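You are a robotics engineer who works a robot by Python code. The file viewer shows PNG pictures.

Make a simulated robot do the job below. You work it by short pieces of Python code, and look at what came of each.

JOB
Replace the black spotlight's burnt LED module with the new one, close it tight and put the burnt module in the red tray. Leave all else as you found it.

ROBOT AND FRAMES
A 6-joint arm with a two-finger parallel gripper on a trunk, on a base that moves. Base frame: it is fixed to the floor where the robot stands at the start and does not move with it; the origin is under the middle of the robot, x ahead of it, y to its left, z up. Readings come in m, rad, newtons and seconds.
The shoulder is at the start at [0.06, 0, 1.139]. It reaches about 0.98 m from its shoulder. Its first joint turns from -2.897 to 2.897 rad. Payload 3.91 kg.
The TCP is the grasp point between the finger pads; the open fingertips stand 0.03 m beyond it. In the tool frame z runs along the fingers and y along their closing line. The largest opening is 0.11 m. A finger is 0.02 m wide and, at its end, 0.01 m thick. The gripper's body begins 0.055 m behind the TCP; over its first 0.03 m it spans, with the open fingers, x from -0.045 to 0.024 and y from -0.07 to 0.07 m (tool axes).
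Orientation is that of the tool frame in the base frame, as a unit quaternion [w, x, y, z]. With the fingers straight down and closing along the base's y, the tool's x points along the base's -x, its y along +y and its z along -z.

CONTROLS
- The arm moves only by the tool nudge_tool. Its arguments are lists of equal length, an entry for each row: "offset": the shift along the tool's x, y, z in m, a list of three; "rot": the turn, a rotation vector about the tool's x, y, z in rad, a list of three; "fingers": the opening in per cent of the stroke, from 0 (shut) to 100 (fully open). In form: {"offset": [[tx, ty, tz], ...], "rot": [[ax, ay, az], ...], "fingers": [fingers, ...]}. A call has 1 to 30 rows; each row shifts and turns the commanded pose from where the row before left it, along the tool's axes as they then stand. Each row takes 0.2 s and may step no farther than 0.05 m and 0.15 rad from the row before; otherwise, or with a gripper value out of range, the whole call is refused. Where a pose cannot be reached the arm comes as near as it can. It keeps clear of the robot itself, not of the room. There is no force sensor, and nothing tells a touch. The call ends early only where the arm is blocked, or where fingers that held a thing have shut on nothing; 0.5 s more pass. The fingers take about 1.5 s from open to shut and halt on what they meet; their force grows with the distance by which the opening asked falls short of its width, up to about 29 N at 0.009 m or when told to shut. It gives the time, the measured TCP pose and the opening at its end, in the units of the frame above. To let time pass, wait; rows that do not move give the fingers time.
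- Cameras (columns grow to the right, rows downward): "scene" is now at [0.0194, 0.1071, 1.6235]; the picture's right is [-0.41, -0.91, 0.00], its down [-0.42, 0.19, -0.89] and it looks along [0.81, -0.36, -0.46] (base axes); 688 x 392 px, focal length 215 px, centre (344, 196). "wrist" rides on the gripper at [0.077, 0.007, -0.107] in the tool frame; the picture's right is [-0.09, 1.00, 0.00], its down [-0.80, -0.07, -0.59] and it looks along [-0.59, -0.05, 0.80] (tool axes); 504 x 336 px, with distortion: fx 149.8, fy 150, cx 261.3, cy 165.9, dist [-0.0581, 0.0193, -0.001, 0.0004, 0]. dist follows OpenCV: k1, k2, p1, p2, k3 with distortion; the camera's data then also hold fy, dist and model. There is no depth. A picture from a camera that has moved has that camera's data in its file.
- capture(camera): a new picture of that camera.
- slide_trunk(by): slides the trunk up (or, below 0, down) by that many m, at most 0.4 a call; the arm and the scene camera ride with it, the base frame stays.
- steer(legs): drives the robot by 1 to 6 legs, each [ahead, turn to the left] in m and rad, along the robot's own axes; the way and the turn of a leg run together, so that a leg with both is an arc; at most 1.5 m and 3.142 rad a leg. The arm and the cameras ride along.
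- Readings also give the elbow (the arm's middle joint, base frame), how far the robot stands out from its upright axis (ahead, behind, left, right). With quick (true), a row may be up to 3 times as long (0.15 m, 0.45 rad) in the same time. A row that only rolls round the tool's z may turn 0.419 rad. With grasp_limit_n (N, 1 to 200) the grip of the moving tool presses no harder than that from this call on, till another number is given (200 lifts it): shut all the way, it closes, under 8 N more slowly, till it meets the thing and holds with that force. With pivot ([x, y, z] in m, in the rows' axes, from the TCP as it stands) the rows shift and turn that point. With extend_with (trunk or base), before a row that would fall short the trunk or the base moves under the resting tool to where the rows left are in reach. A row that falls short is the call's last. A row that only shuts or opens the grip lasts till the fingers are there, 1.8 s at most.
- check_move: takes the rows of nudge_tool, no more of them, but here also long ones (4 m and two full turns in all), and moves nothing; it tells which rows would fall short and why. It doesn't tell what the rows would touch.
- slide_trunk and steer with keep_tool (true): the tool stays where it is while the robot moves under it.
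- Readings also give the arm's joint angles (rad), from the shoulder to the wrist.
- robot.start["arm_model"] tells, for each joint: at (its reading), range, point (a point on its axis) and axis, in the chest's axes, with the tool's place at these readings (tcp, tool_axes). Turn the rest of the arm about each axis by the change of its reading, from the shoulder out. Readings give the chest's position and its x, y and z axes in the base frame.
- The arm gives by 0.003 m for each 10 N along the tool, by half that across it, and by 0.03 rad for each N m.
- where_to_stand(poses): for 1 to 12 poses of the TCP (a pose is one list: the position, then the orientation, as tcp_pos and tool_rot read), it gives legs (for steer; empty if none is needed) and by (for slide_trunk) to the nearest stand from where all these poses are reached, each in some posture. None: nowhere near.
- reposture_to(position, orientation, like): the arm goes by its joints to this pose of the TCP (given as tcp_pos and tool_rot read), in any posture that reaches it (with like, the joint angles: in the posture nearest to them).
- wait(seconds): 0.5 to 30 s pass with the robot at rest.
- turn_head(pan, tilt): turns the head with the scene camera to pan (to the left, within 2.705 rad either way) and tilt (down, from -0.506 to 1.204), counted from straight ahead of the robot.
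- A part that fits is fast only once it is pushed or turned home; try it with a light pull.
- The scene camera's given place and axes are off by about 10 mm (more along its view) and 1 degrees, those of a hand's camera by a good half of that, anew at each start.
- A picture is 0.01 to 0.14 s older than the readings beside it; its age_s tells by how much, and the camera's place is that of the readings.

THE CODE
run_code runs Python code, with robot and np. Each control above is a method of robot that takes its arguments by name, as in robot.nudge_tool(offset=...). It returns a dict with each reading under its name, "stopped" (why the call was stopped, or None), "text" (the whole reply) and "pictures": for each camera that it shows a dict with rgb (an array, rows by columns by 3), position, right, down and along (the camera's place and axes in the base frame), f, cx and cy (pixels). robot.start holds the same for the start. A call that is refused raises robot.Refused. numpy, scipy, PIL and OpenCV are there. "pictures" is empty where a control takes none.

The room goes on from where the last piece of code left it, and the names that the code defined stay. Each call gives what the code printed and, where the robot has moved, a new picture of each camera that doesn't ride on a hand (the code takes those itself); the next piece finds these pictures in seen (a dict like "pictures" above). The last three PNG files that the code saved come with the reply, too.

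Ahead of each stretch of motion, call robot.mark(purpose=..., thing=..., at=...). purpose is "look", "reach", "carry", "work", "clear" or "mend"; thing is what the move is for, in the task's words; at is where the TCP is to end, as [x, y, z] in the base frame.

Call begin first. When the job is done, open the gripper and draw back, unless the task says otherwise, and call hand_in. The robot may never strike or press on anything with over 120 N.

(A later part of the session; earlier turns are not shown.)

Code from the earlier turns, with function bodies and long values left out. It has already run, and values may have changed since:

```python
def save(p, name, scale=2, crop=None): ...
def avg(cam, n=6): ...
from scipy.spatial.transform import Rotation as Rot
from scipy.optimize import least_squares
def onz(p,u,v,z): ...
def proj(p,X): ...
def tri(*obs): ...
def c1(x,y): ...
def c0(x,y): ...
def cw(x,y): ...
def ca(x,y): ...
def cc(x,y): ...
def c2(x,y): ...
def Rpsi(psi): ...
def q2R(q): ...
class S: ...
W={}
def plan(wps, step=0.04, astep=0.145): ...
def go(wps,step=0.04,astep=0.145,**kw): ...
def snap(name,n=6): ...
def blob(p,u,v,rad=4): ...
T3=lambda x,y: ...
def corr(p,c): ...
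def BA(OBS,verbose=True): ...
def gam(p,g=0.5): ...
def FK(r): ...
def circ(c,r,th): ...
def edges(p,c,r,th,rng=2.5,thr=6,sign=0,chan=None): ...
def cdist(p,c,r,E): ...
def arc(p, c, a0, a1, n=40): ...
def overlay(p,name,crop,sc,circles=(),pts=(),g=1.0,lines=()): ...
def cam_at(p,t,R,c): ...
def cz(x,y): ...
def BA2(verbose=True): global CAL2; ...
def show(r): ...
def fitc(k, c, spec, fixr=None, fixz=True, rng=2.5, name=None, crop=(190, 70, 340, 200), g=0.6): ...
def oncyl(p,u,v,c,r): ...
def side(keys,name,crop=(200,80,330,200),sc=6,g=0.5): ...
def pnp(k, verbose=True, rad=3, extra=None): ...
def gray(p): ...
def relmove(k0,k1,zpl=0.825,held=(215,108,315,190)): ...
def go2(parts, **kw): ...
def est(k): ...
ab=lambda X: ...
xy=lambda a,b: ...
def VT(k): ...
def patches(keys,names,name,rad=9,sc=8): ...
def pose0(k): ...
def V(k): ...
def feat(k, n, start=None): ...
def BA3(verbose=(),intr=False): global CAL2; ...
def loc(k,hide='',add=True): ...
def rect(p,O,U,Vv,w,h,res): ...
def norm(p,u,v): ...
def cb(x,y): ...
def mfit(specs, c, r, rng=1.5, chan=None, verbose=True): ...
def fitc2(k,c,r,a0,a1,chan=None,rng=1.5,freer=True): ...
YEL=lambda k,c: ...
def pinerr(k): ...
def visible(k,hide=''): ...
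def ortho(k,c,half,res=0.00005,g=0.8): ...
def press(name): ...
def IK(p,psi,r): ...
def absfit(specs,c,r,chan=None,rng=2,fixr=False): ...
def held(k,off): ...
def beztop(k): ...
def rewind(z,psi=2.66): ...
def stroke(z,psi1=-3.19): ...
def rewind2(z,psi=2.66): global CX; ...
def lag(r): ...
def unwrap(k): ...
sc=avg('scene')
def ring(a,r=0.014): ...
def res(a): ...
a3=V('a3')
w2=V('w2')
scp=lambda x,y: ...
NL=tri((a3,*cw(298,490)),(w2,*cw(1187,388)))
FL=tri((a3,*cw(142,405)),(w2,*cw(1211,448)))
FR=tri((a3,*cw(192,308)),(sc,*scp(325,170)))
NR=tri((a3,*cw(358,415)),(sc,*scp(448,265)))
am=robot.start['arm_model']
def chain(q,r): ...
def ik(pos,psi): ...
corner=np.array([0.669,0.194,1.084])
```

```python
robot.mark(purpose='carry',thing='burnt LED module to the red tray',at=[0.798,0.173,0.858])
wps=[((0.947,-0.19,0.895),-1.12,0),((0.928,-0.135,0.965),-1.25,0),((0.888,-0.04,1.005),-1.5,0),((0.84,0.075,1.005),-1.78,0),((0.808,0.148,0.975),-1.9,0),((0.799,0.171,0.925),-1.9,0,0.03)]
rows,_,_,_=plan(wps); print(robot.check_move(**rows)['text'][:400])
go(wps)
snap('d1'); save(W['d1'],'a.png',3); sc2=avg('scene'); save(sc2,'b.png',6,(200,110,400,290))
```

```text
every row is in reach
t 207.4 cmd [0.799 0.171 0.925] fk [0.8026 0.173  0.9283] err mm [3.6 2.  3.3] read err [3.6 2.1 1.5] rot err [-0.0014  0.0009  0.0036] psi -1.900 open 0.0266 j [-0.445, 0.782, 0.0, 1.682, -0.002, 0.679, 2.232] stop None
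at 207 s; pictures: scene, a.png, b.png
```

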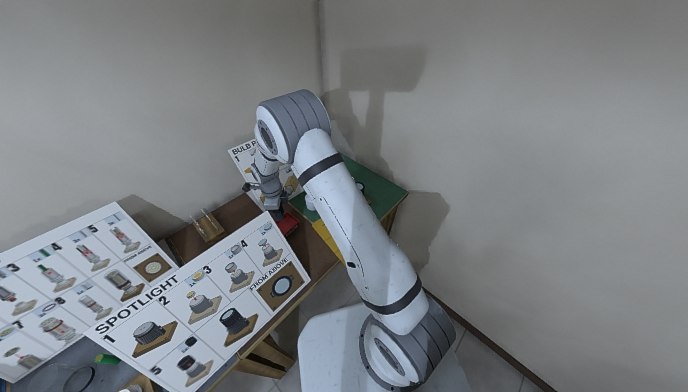

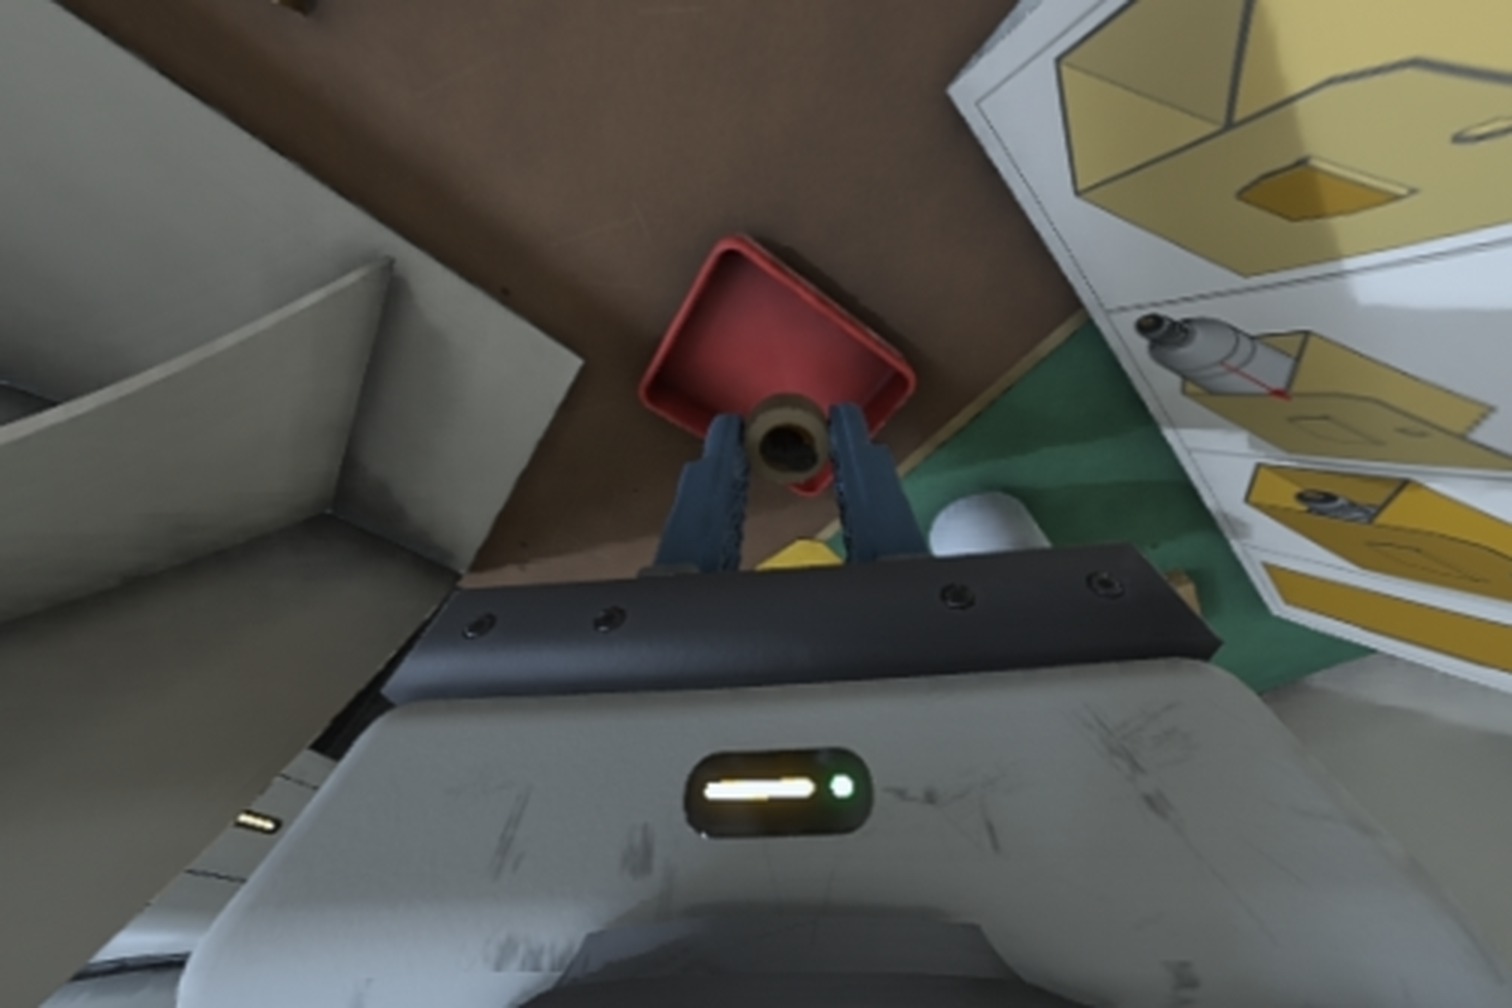

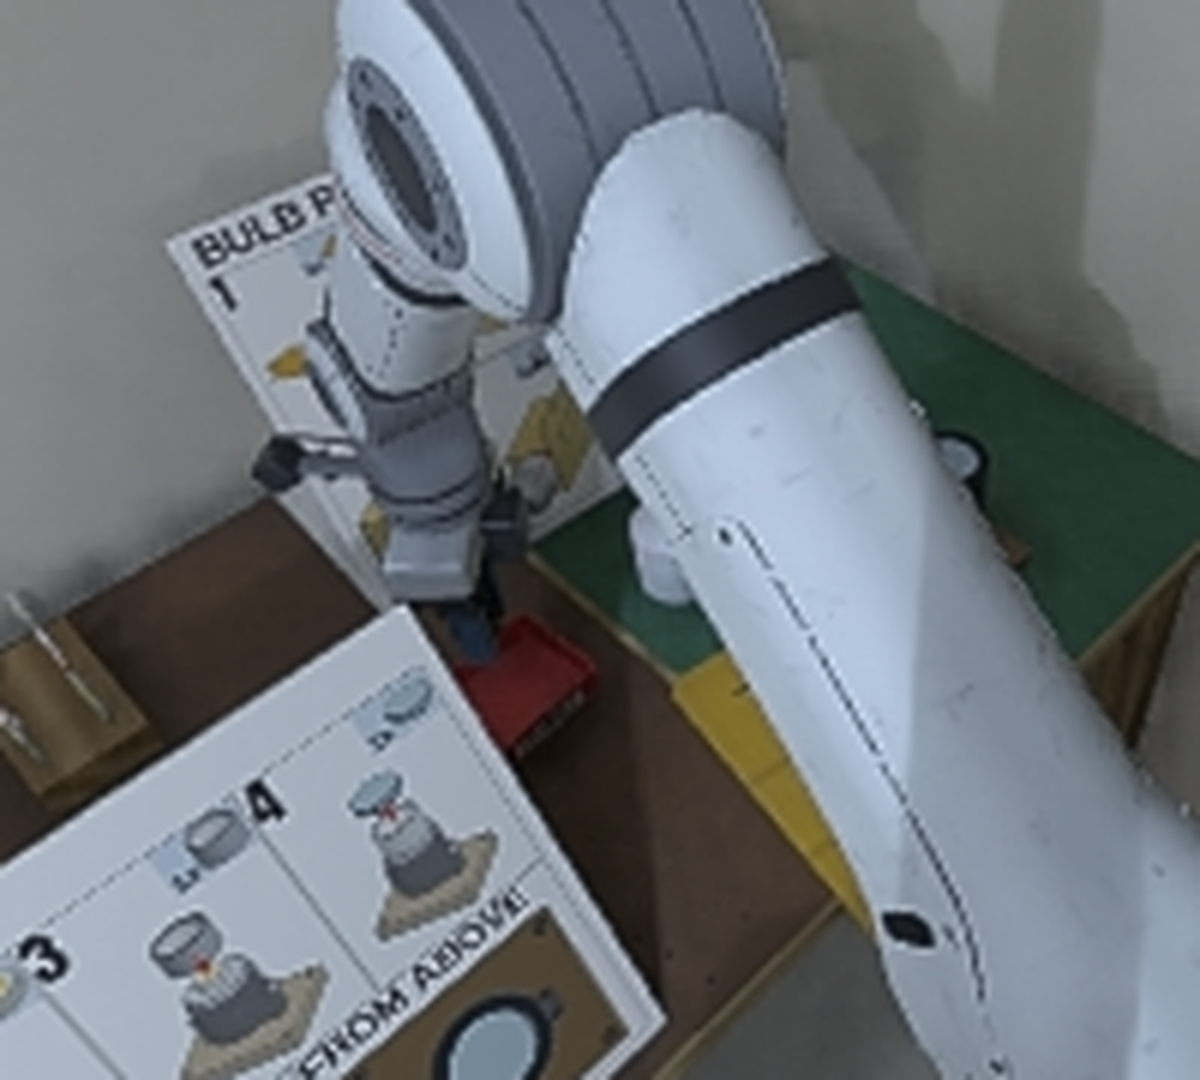

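```python
d1=V('d1')
Cs=[tri((d1,*cw(638,395)),(a3,*cw(298,490)),(w2,*cw(1187,388))),
    tri((d1,*cw(732,232)),(a3,*cw(142,405)),(w2,*cw(1211,448))),
    tri((d1,*cw(918,380)),(a3,*cw(192,308))),
    tri((d1,*cw(812,498)),(a3,*cw(356,415)))]
for c in Cs: print(c)
print('centre',np.mean([c[0] for c in Cs],0),'tcp',d1['t'])
print('foot',tri((d1,*cw(584,361)),(a3,*cw(320,506)),(w2,*cw(1203,349))))
print('bulbpack corner',tri((d1,*cw(946,91)),(w2,*cw(1172,510))))
print('tray floor corner',tri((d1,*cw(738,262)),(a3,30+33.5-.5,85+47-.5)))
print('placard corner in d1',proj(d1,[corner,corner*.5+.5*np.array([0.53,0.125,0.82]),[0.53,0.125,0.82]])*3)
side(['d1'],'a.png',(200,65,320,175),10,0.7)
```

```text
(array([0.7386, 0.1933, 0.8422]), [array([ 0. , -0.9]), array([0. , 0.8]), array([-0.7,  0.3])])
(array([0.8063, 0.2334, 0.8424]), [array([-1.4, -1.3]), array([0.4, 0.6]), array([-1. ,  0.6])])
(array([0.8546, 0.1489, 0.8462]), [array([-0.,  0.]), array([-0., -0.])])
(array([0.7889, 0.1085, 0.8451]), [array([ 0.3, -0.2]), array([0.2, 0.3])])
centre [0.7971 0.171  0.844 ] tcp [0.8028 0.1729 0.9269]
foot (array([0.7149, 0.2129, 0.824 ]), [array([-0.2,  0.1]), array([-0.1, -0.1]), array([-0.1, -0. ])])
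bulbpack corner (array([0.8938, 0.2392, 0.8236]), [array([-0.5, -0.1]), array([-0.1,  0.1])])
tray floor corner (array([0.8045, 0.2206, 0.8293]), [array([ 1.4, -0.9]), array([1. , 1.1])])
placard corner in d1 [[-153847.3215  142161.6459]
 [    318.0678     726.7928]
 [    458.3744     579.7836]]
at 207 s; pictures: a.png
```

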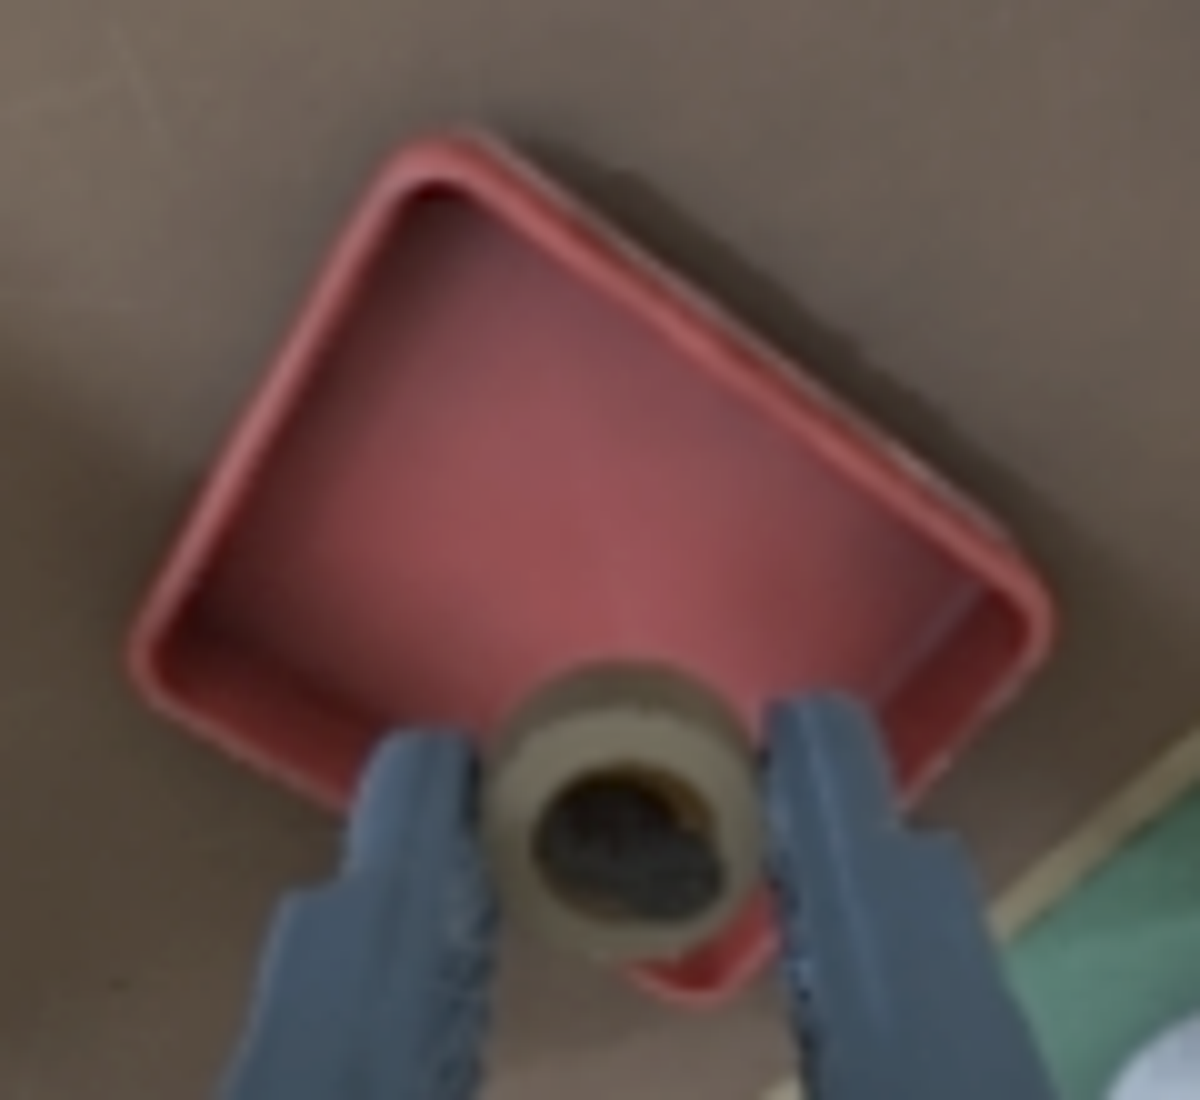

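```python
go([((0.7955,0.1693,0.875),-1.9,0,0.03),((0.7953,0.1692,0.8578),-1.9,0,0.01)])
snap('d2'); save(W['d2'],'a.png',3); sc2=avg('scene'); save(sc2,'b.png',6,(200,110,400,290))
```

```text
t 208.4 cmd [0.7953 0.1692 0.8578] fk [0.7984 0.1718 0.8608] err mm [3.1 2.6 3. ] read err [4.3 3.4 2. ] rot err [-0.0022  0.0029 -0.0032] psi -1.900 open 0.0266 j [-0.445, 0.902, 0.0, 1.679, -0.002, 0.564, 2.239] stop None
at 208 s; pictures: scene, a.png, b.png
```

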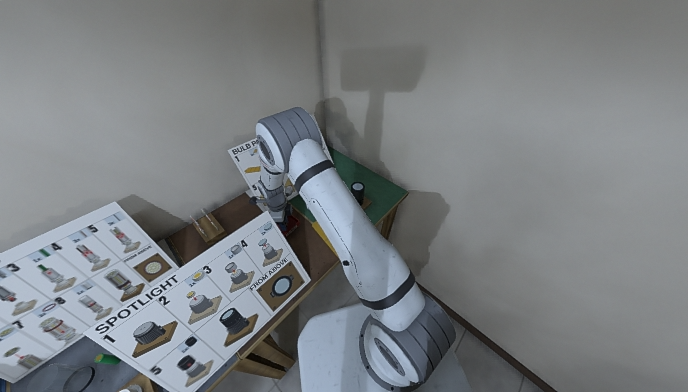

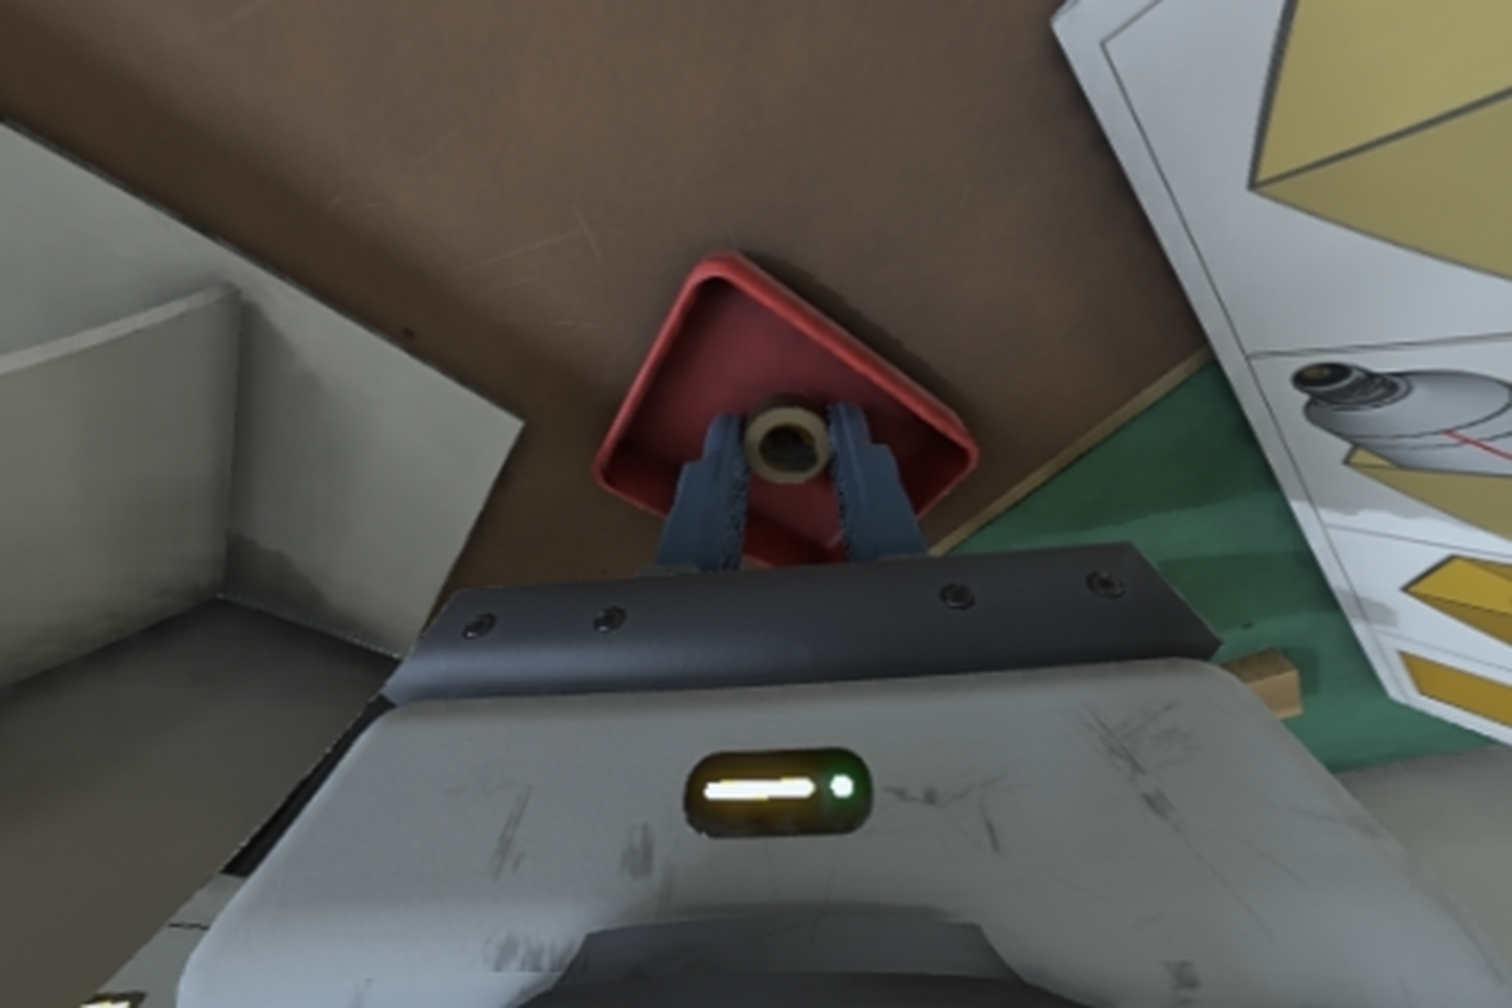

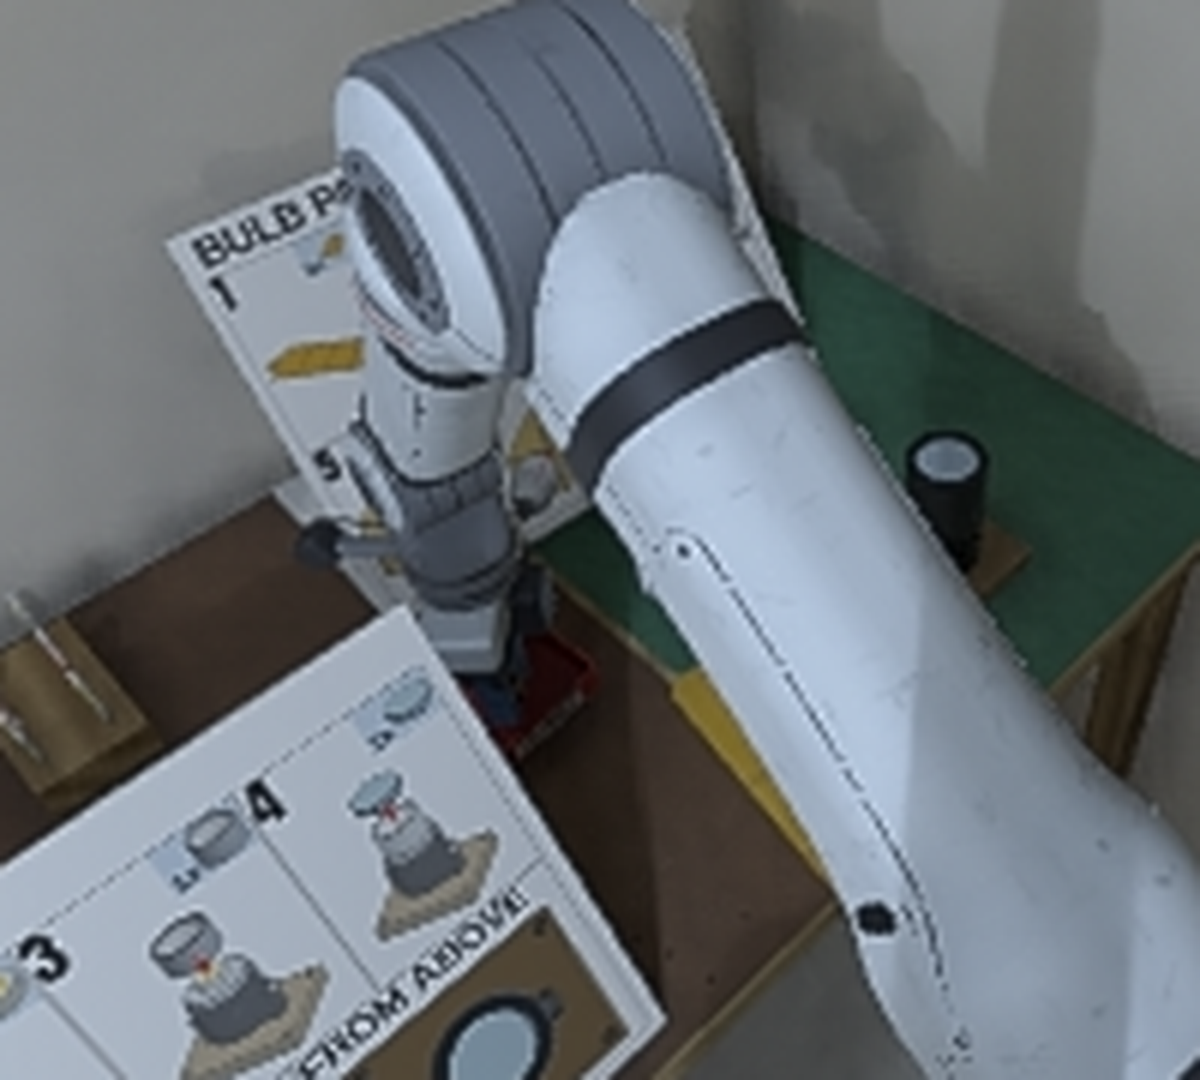

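```python
robot.mark(purpose='clear',thing='burnt LED module in the red tray',at=[0.775,0.09,1.12])
go([(None,None,38),((0.796,0.169,0.93),None,38),((0.797,0.155,1.02),None,80),((0.775,0.09,1.12),None,100)],grasp_limit_n=200)
snap('e1'); save(W['e1'],'a.png',3); sc3=avg('scene'); save(sc3,'b.png',2.5)
u,v=proj(V('e1'),[0.797,0.171,0.83])[0]
side(['e1'],'c.png',(int(u)-45,max(0,int(v)-45),int(u)+45,int(v)+45),10,0.7)
```

```text
t 211.1 cmd [0.775 0.09  1.12 ] fk [0.7779 0.0928 1.1207] err mm [2.9 2.8 0.7] read err [ 1.7  2.7 -1. ] rot err [ 0.0014  0.0009 -0.005 ] psi -1.900 open 0.1095 j [-0.314, 0.405, 0.0, 1.735, 0.002, 1.002, 2.107] stop None
at 211 s; pictures: scene, a.png, b.png, c.png
```

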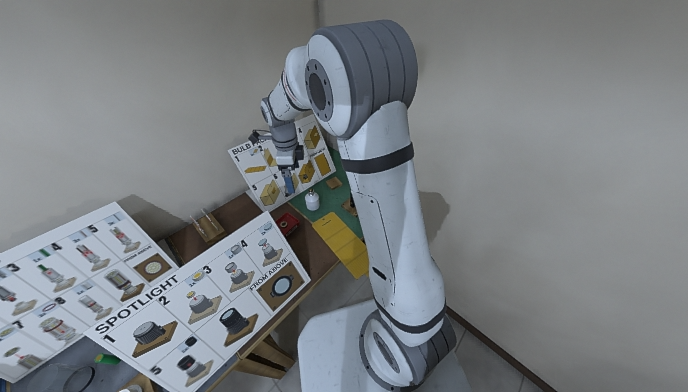

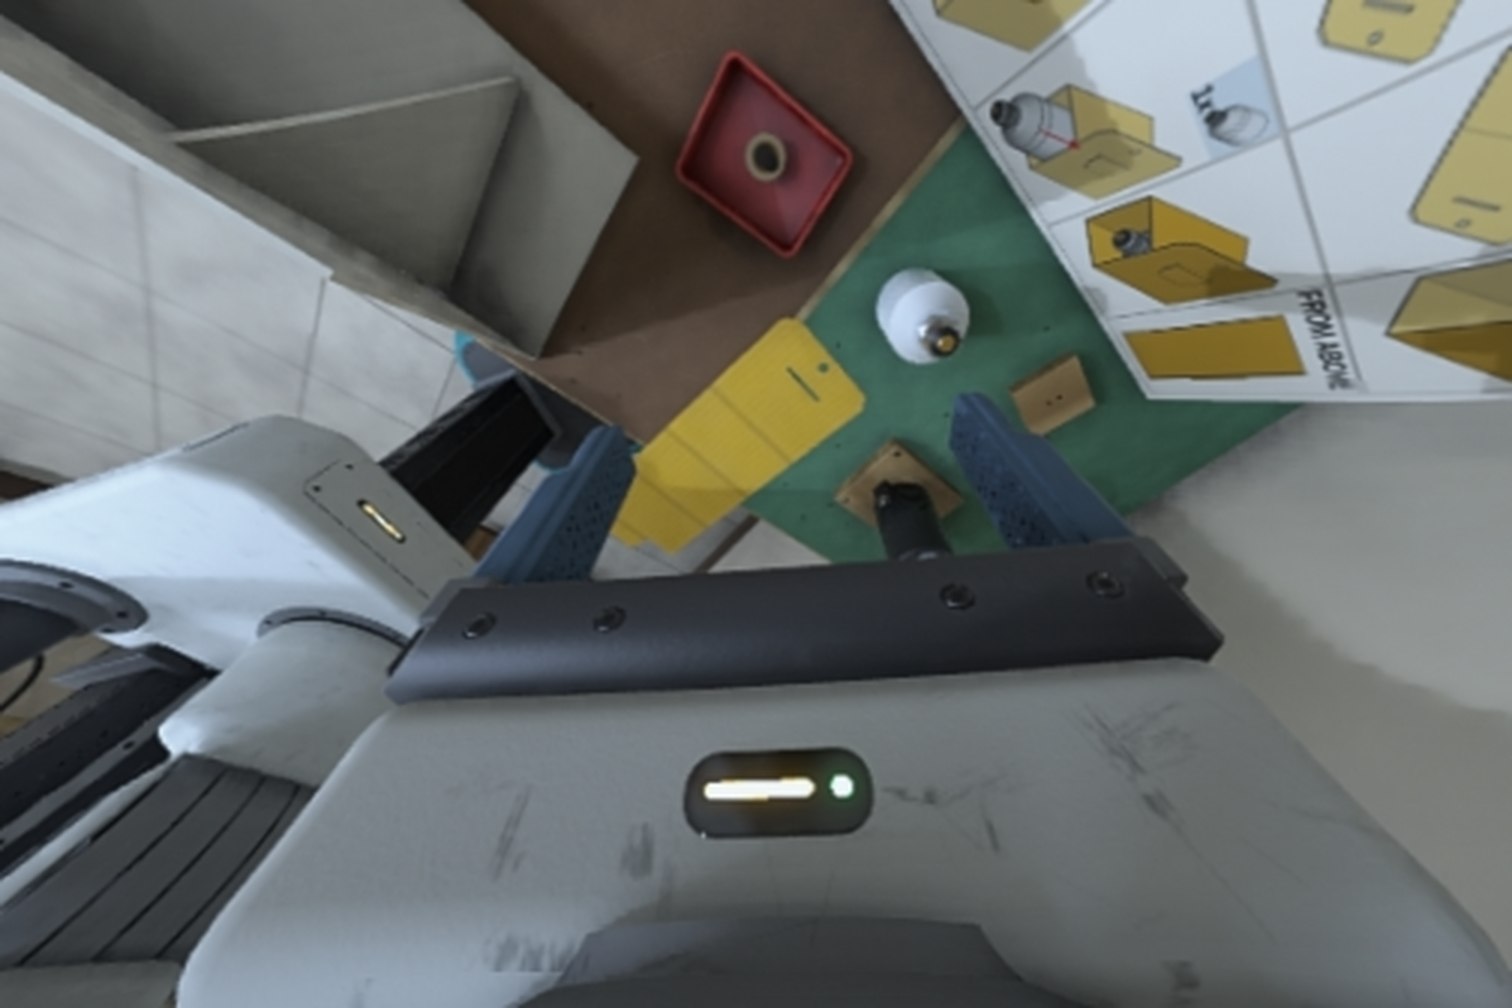

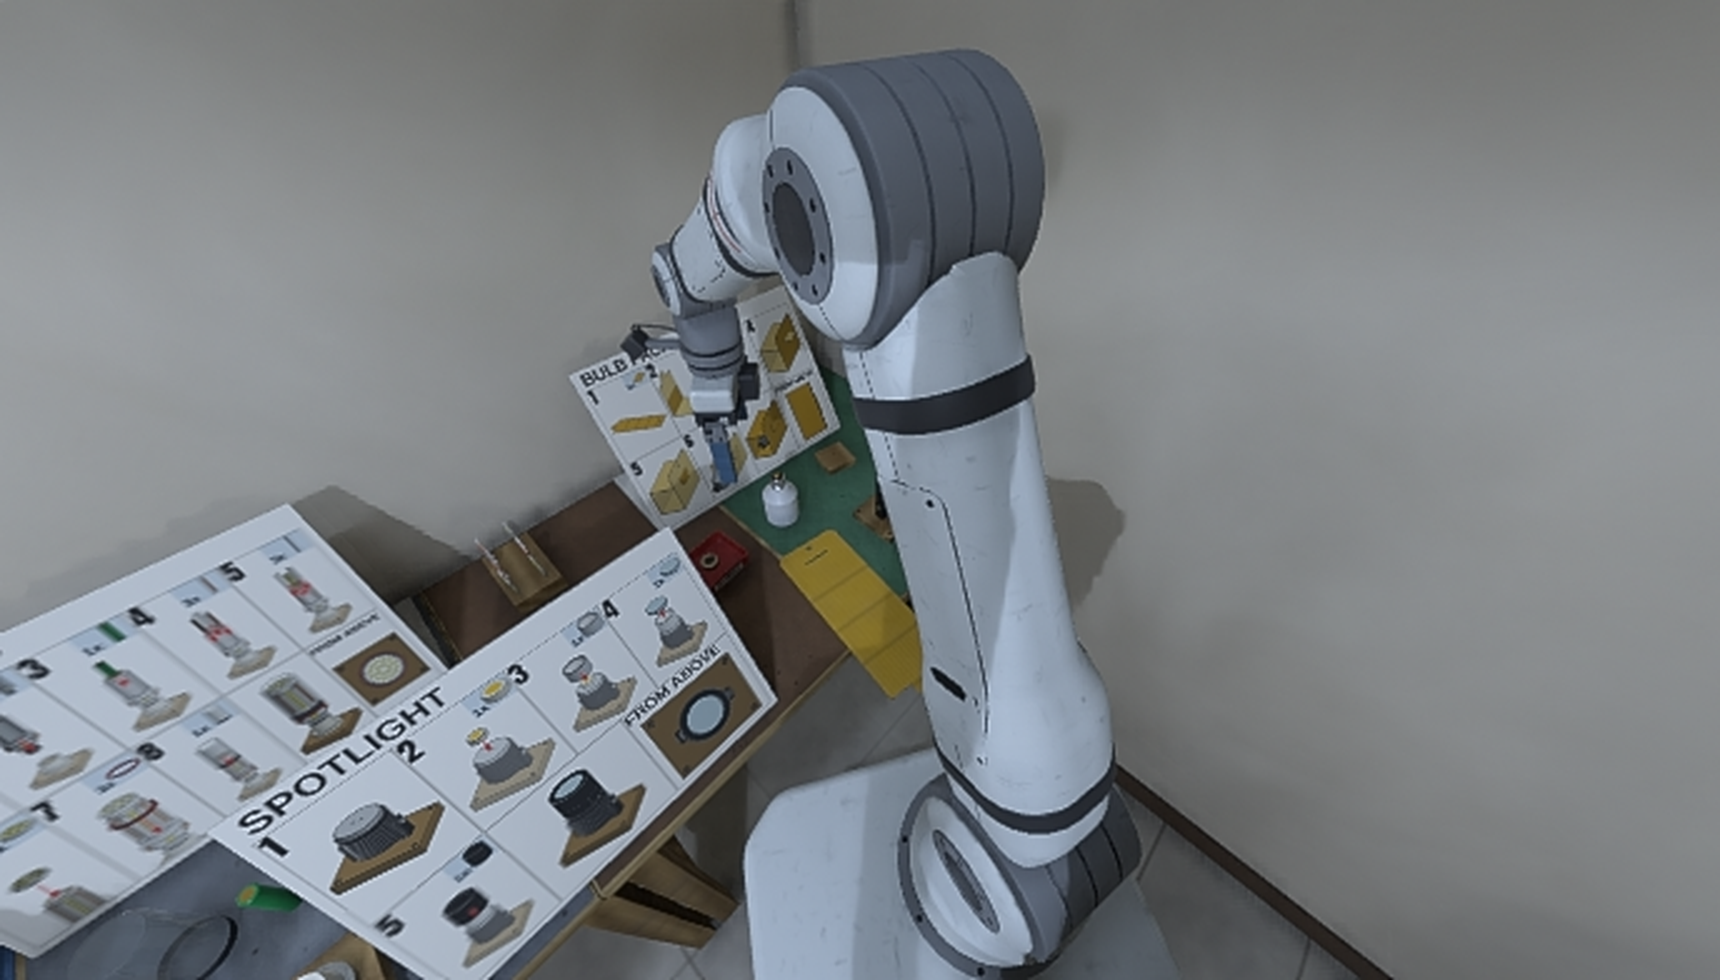

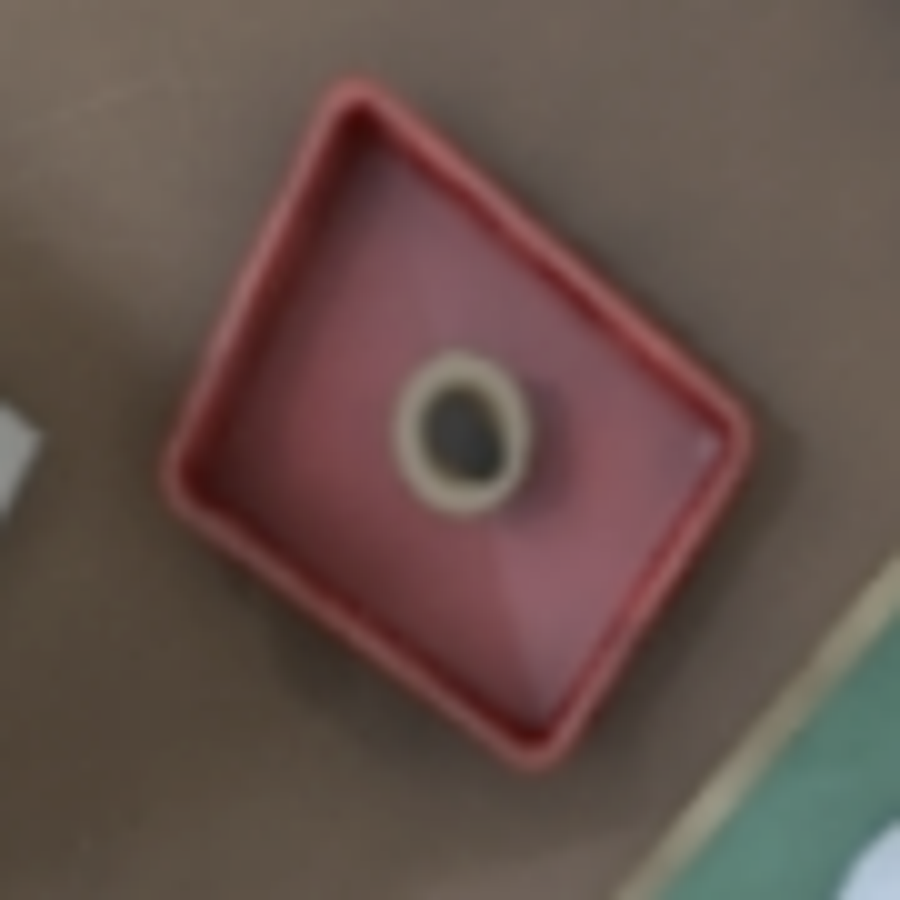

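```python
loc('c1',add=False)
c0,r0,_=fitc('a3',[0.801,-0.155,0.9436],[(0.017,0,360)])
fitc('a2',c0,[(r0[0],0,360)],fixr=True,fixz=False)
fitc('c1',c0,[(r0[0],0,360)],fixr=True,fixz=False,name='a.png',crop=(215,80,305,170))
```

```text
c1 tcp [ 0.8008 -0.1555  0.996 ] t-cmd mm [0.8 0.5 1. ] rot err [ 0.0006 -0.0016 -0.0025] dp [-0.7 -0.3  0.1 -0.1  0.2 -0.5] {'d1': 0.04, 'd2': 0.05, 'd3': 0.04, 'd4': 0.02, 'd5': 0.07, 's1': 0.16, 's2': 0.23, 'd9': 0.01, 'd10': 0.07}
fit [ 0.7992 -0.1565  0.9436] r [0.0176] in tool mm [-4.17  2.34 35.43] rms 0.58 [53]
fit [ 0.8031 -0.1467  0.9631] r [0.0176] in tool mm [ 8.54 10.29 46.46] rms 0.62 [45]
fit [ 0.7975 -0.1537  0.95  ] r [0.0176] in tool mm [ 3.28 -1.79 45.94] rms 0.59 [55]
at 211 s; pictures: a.png
```

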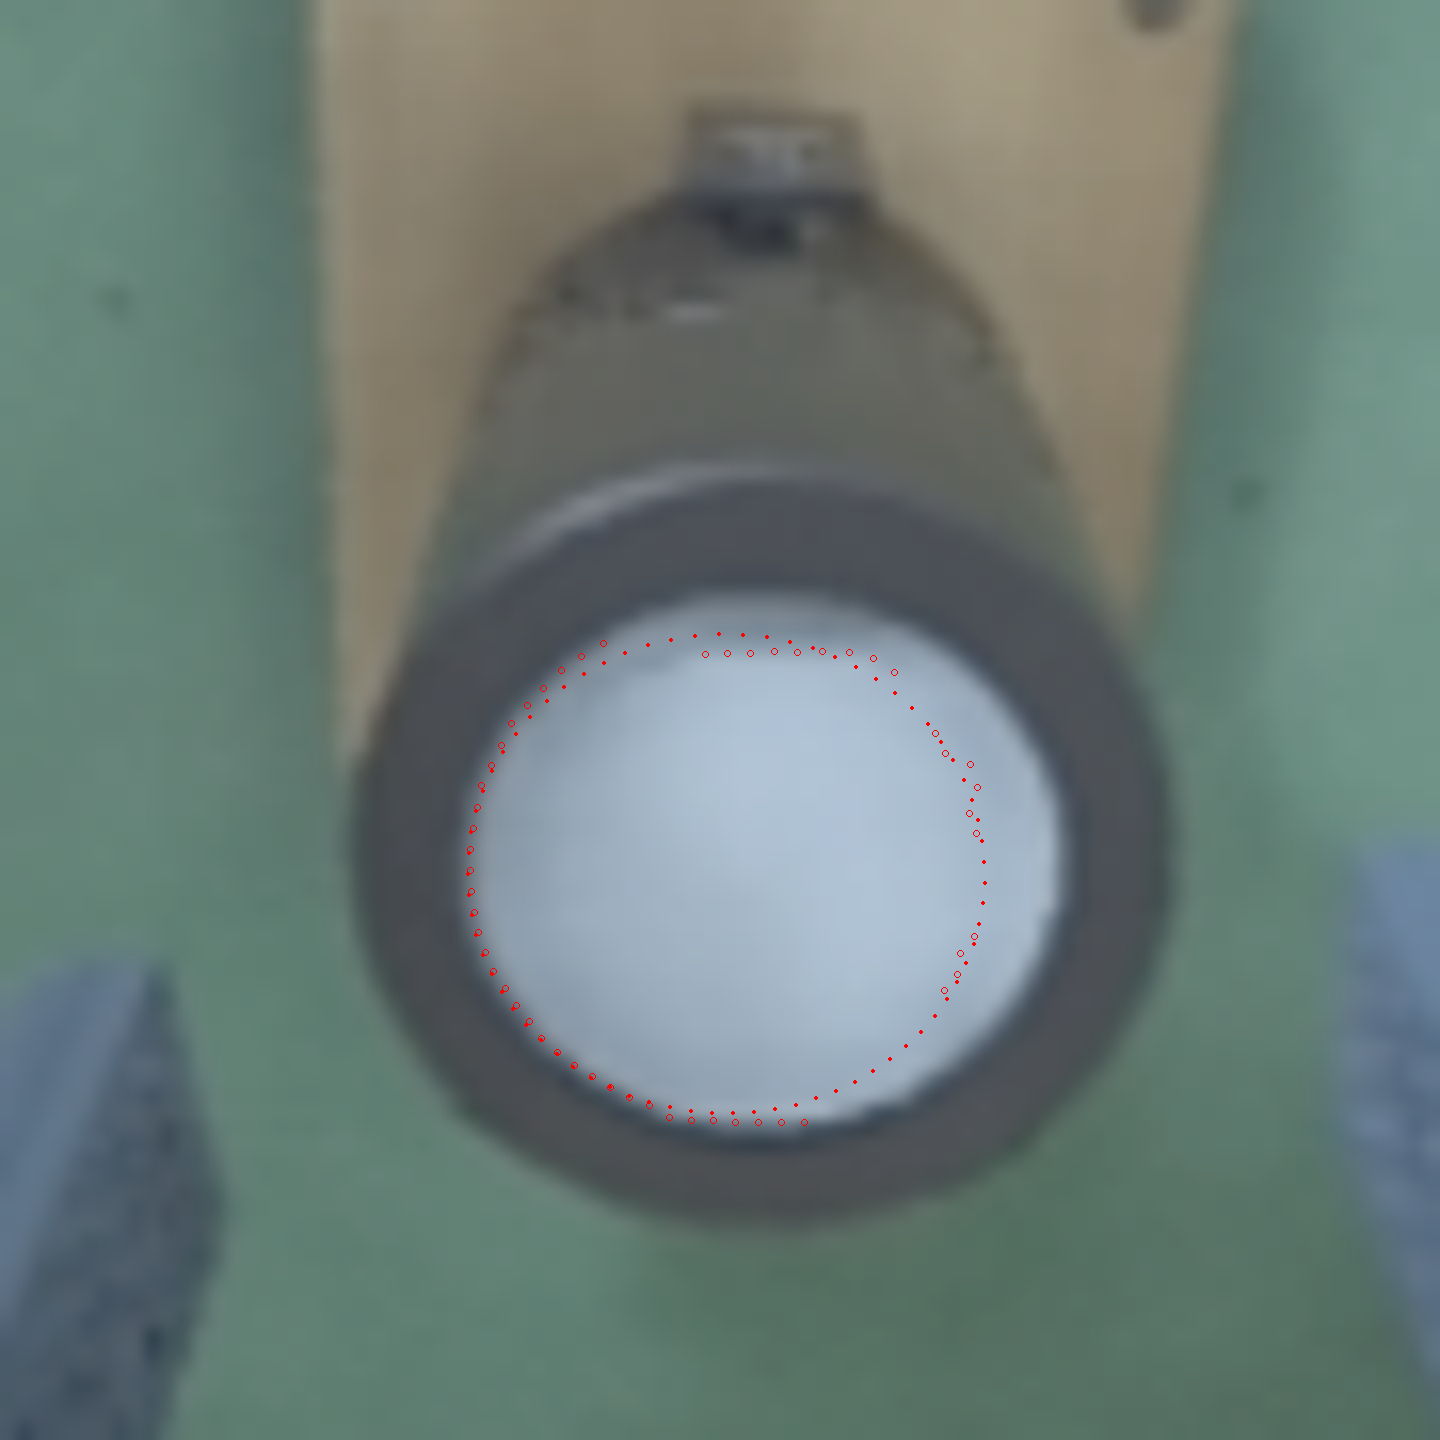

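```python
for k in ('a1','a2','a3','c1'):
    print(k); fitc(k,[0.801,-0.155,0.9436],[(0.021,0,360)],name='a.png' if k=='c1' else None,crop=(215,80,305,170))
```

```text
a1
fit [ 0.8006 -0.1548  0.9436] r [0.0205] in tool mm [-45.86  31.97  97.23] rms 0.25 [72]
a2
fit [ 0.8012 -0.1547  0.9436] r [0.0205] in tool mm [ 0.44 11.69 65.92] rms 0.21 [72]
a3
fit [ 0.8017 -0.1555  0.9436] r [0.0202] in tool mm [-1.71  1.29 35.42] rms 0.27 [67]
c1
fit [ 0.8009 -0.1546  0.9436] r [0.0205] in tool mm [ 0.7   0.53 52.39] rms 0.23 [72]
at 211 s; pictures: a.png
```

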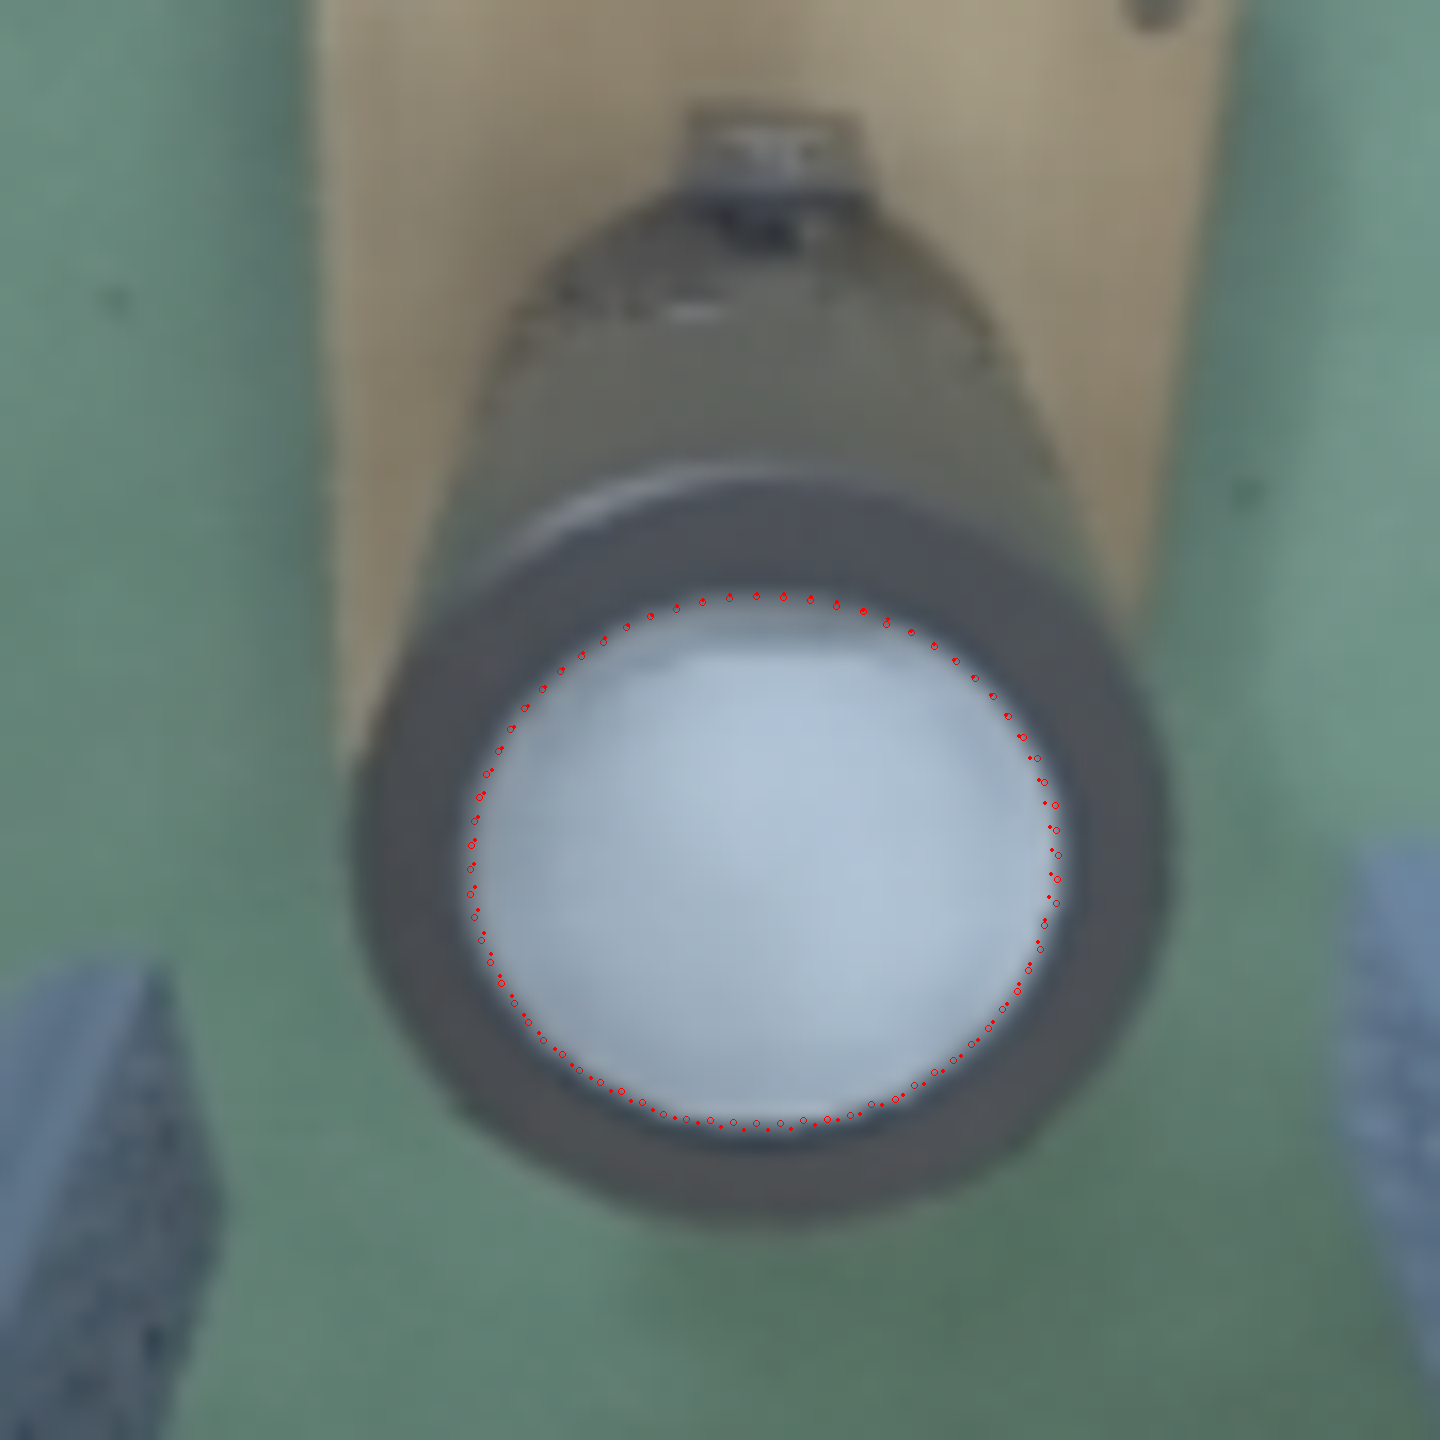

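Request:
hand_in()

```text
Handed in.
```

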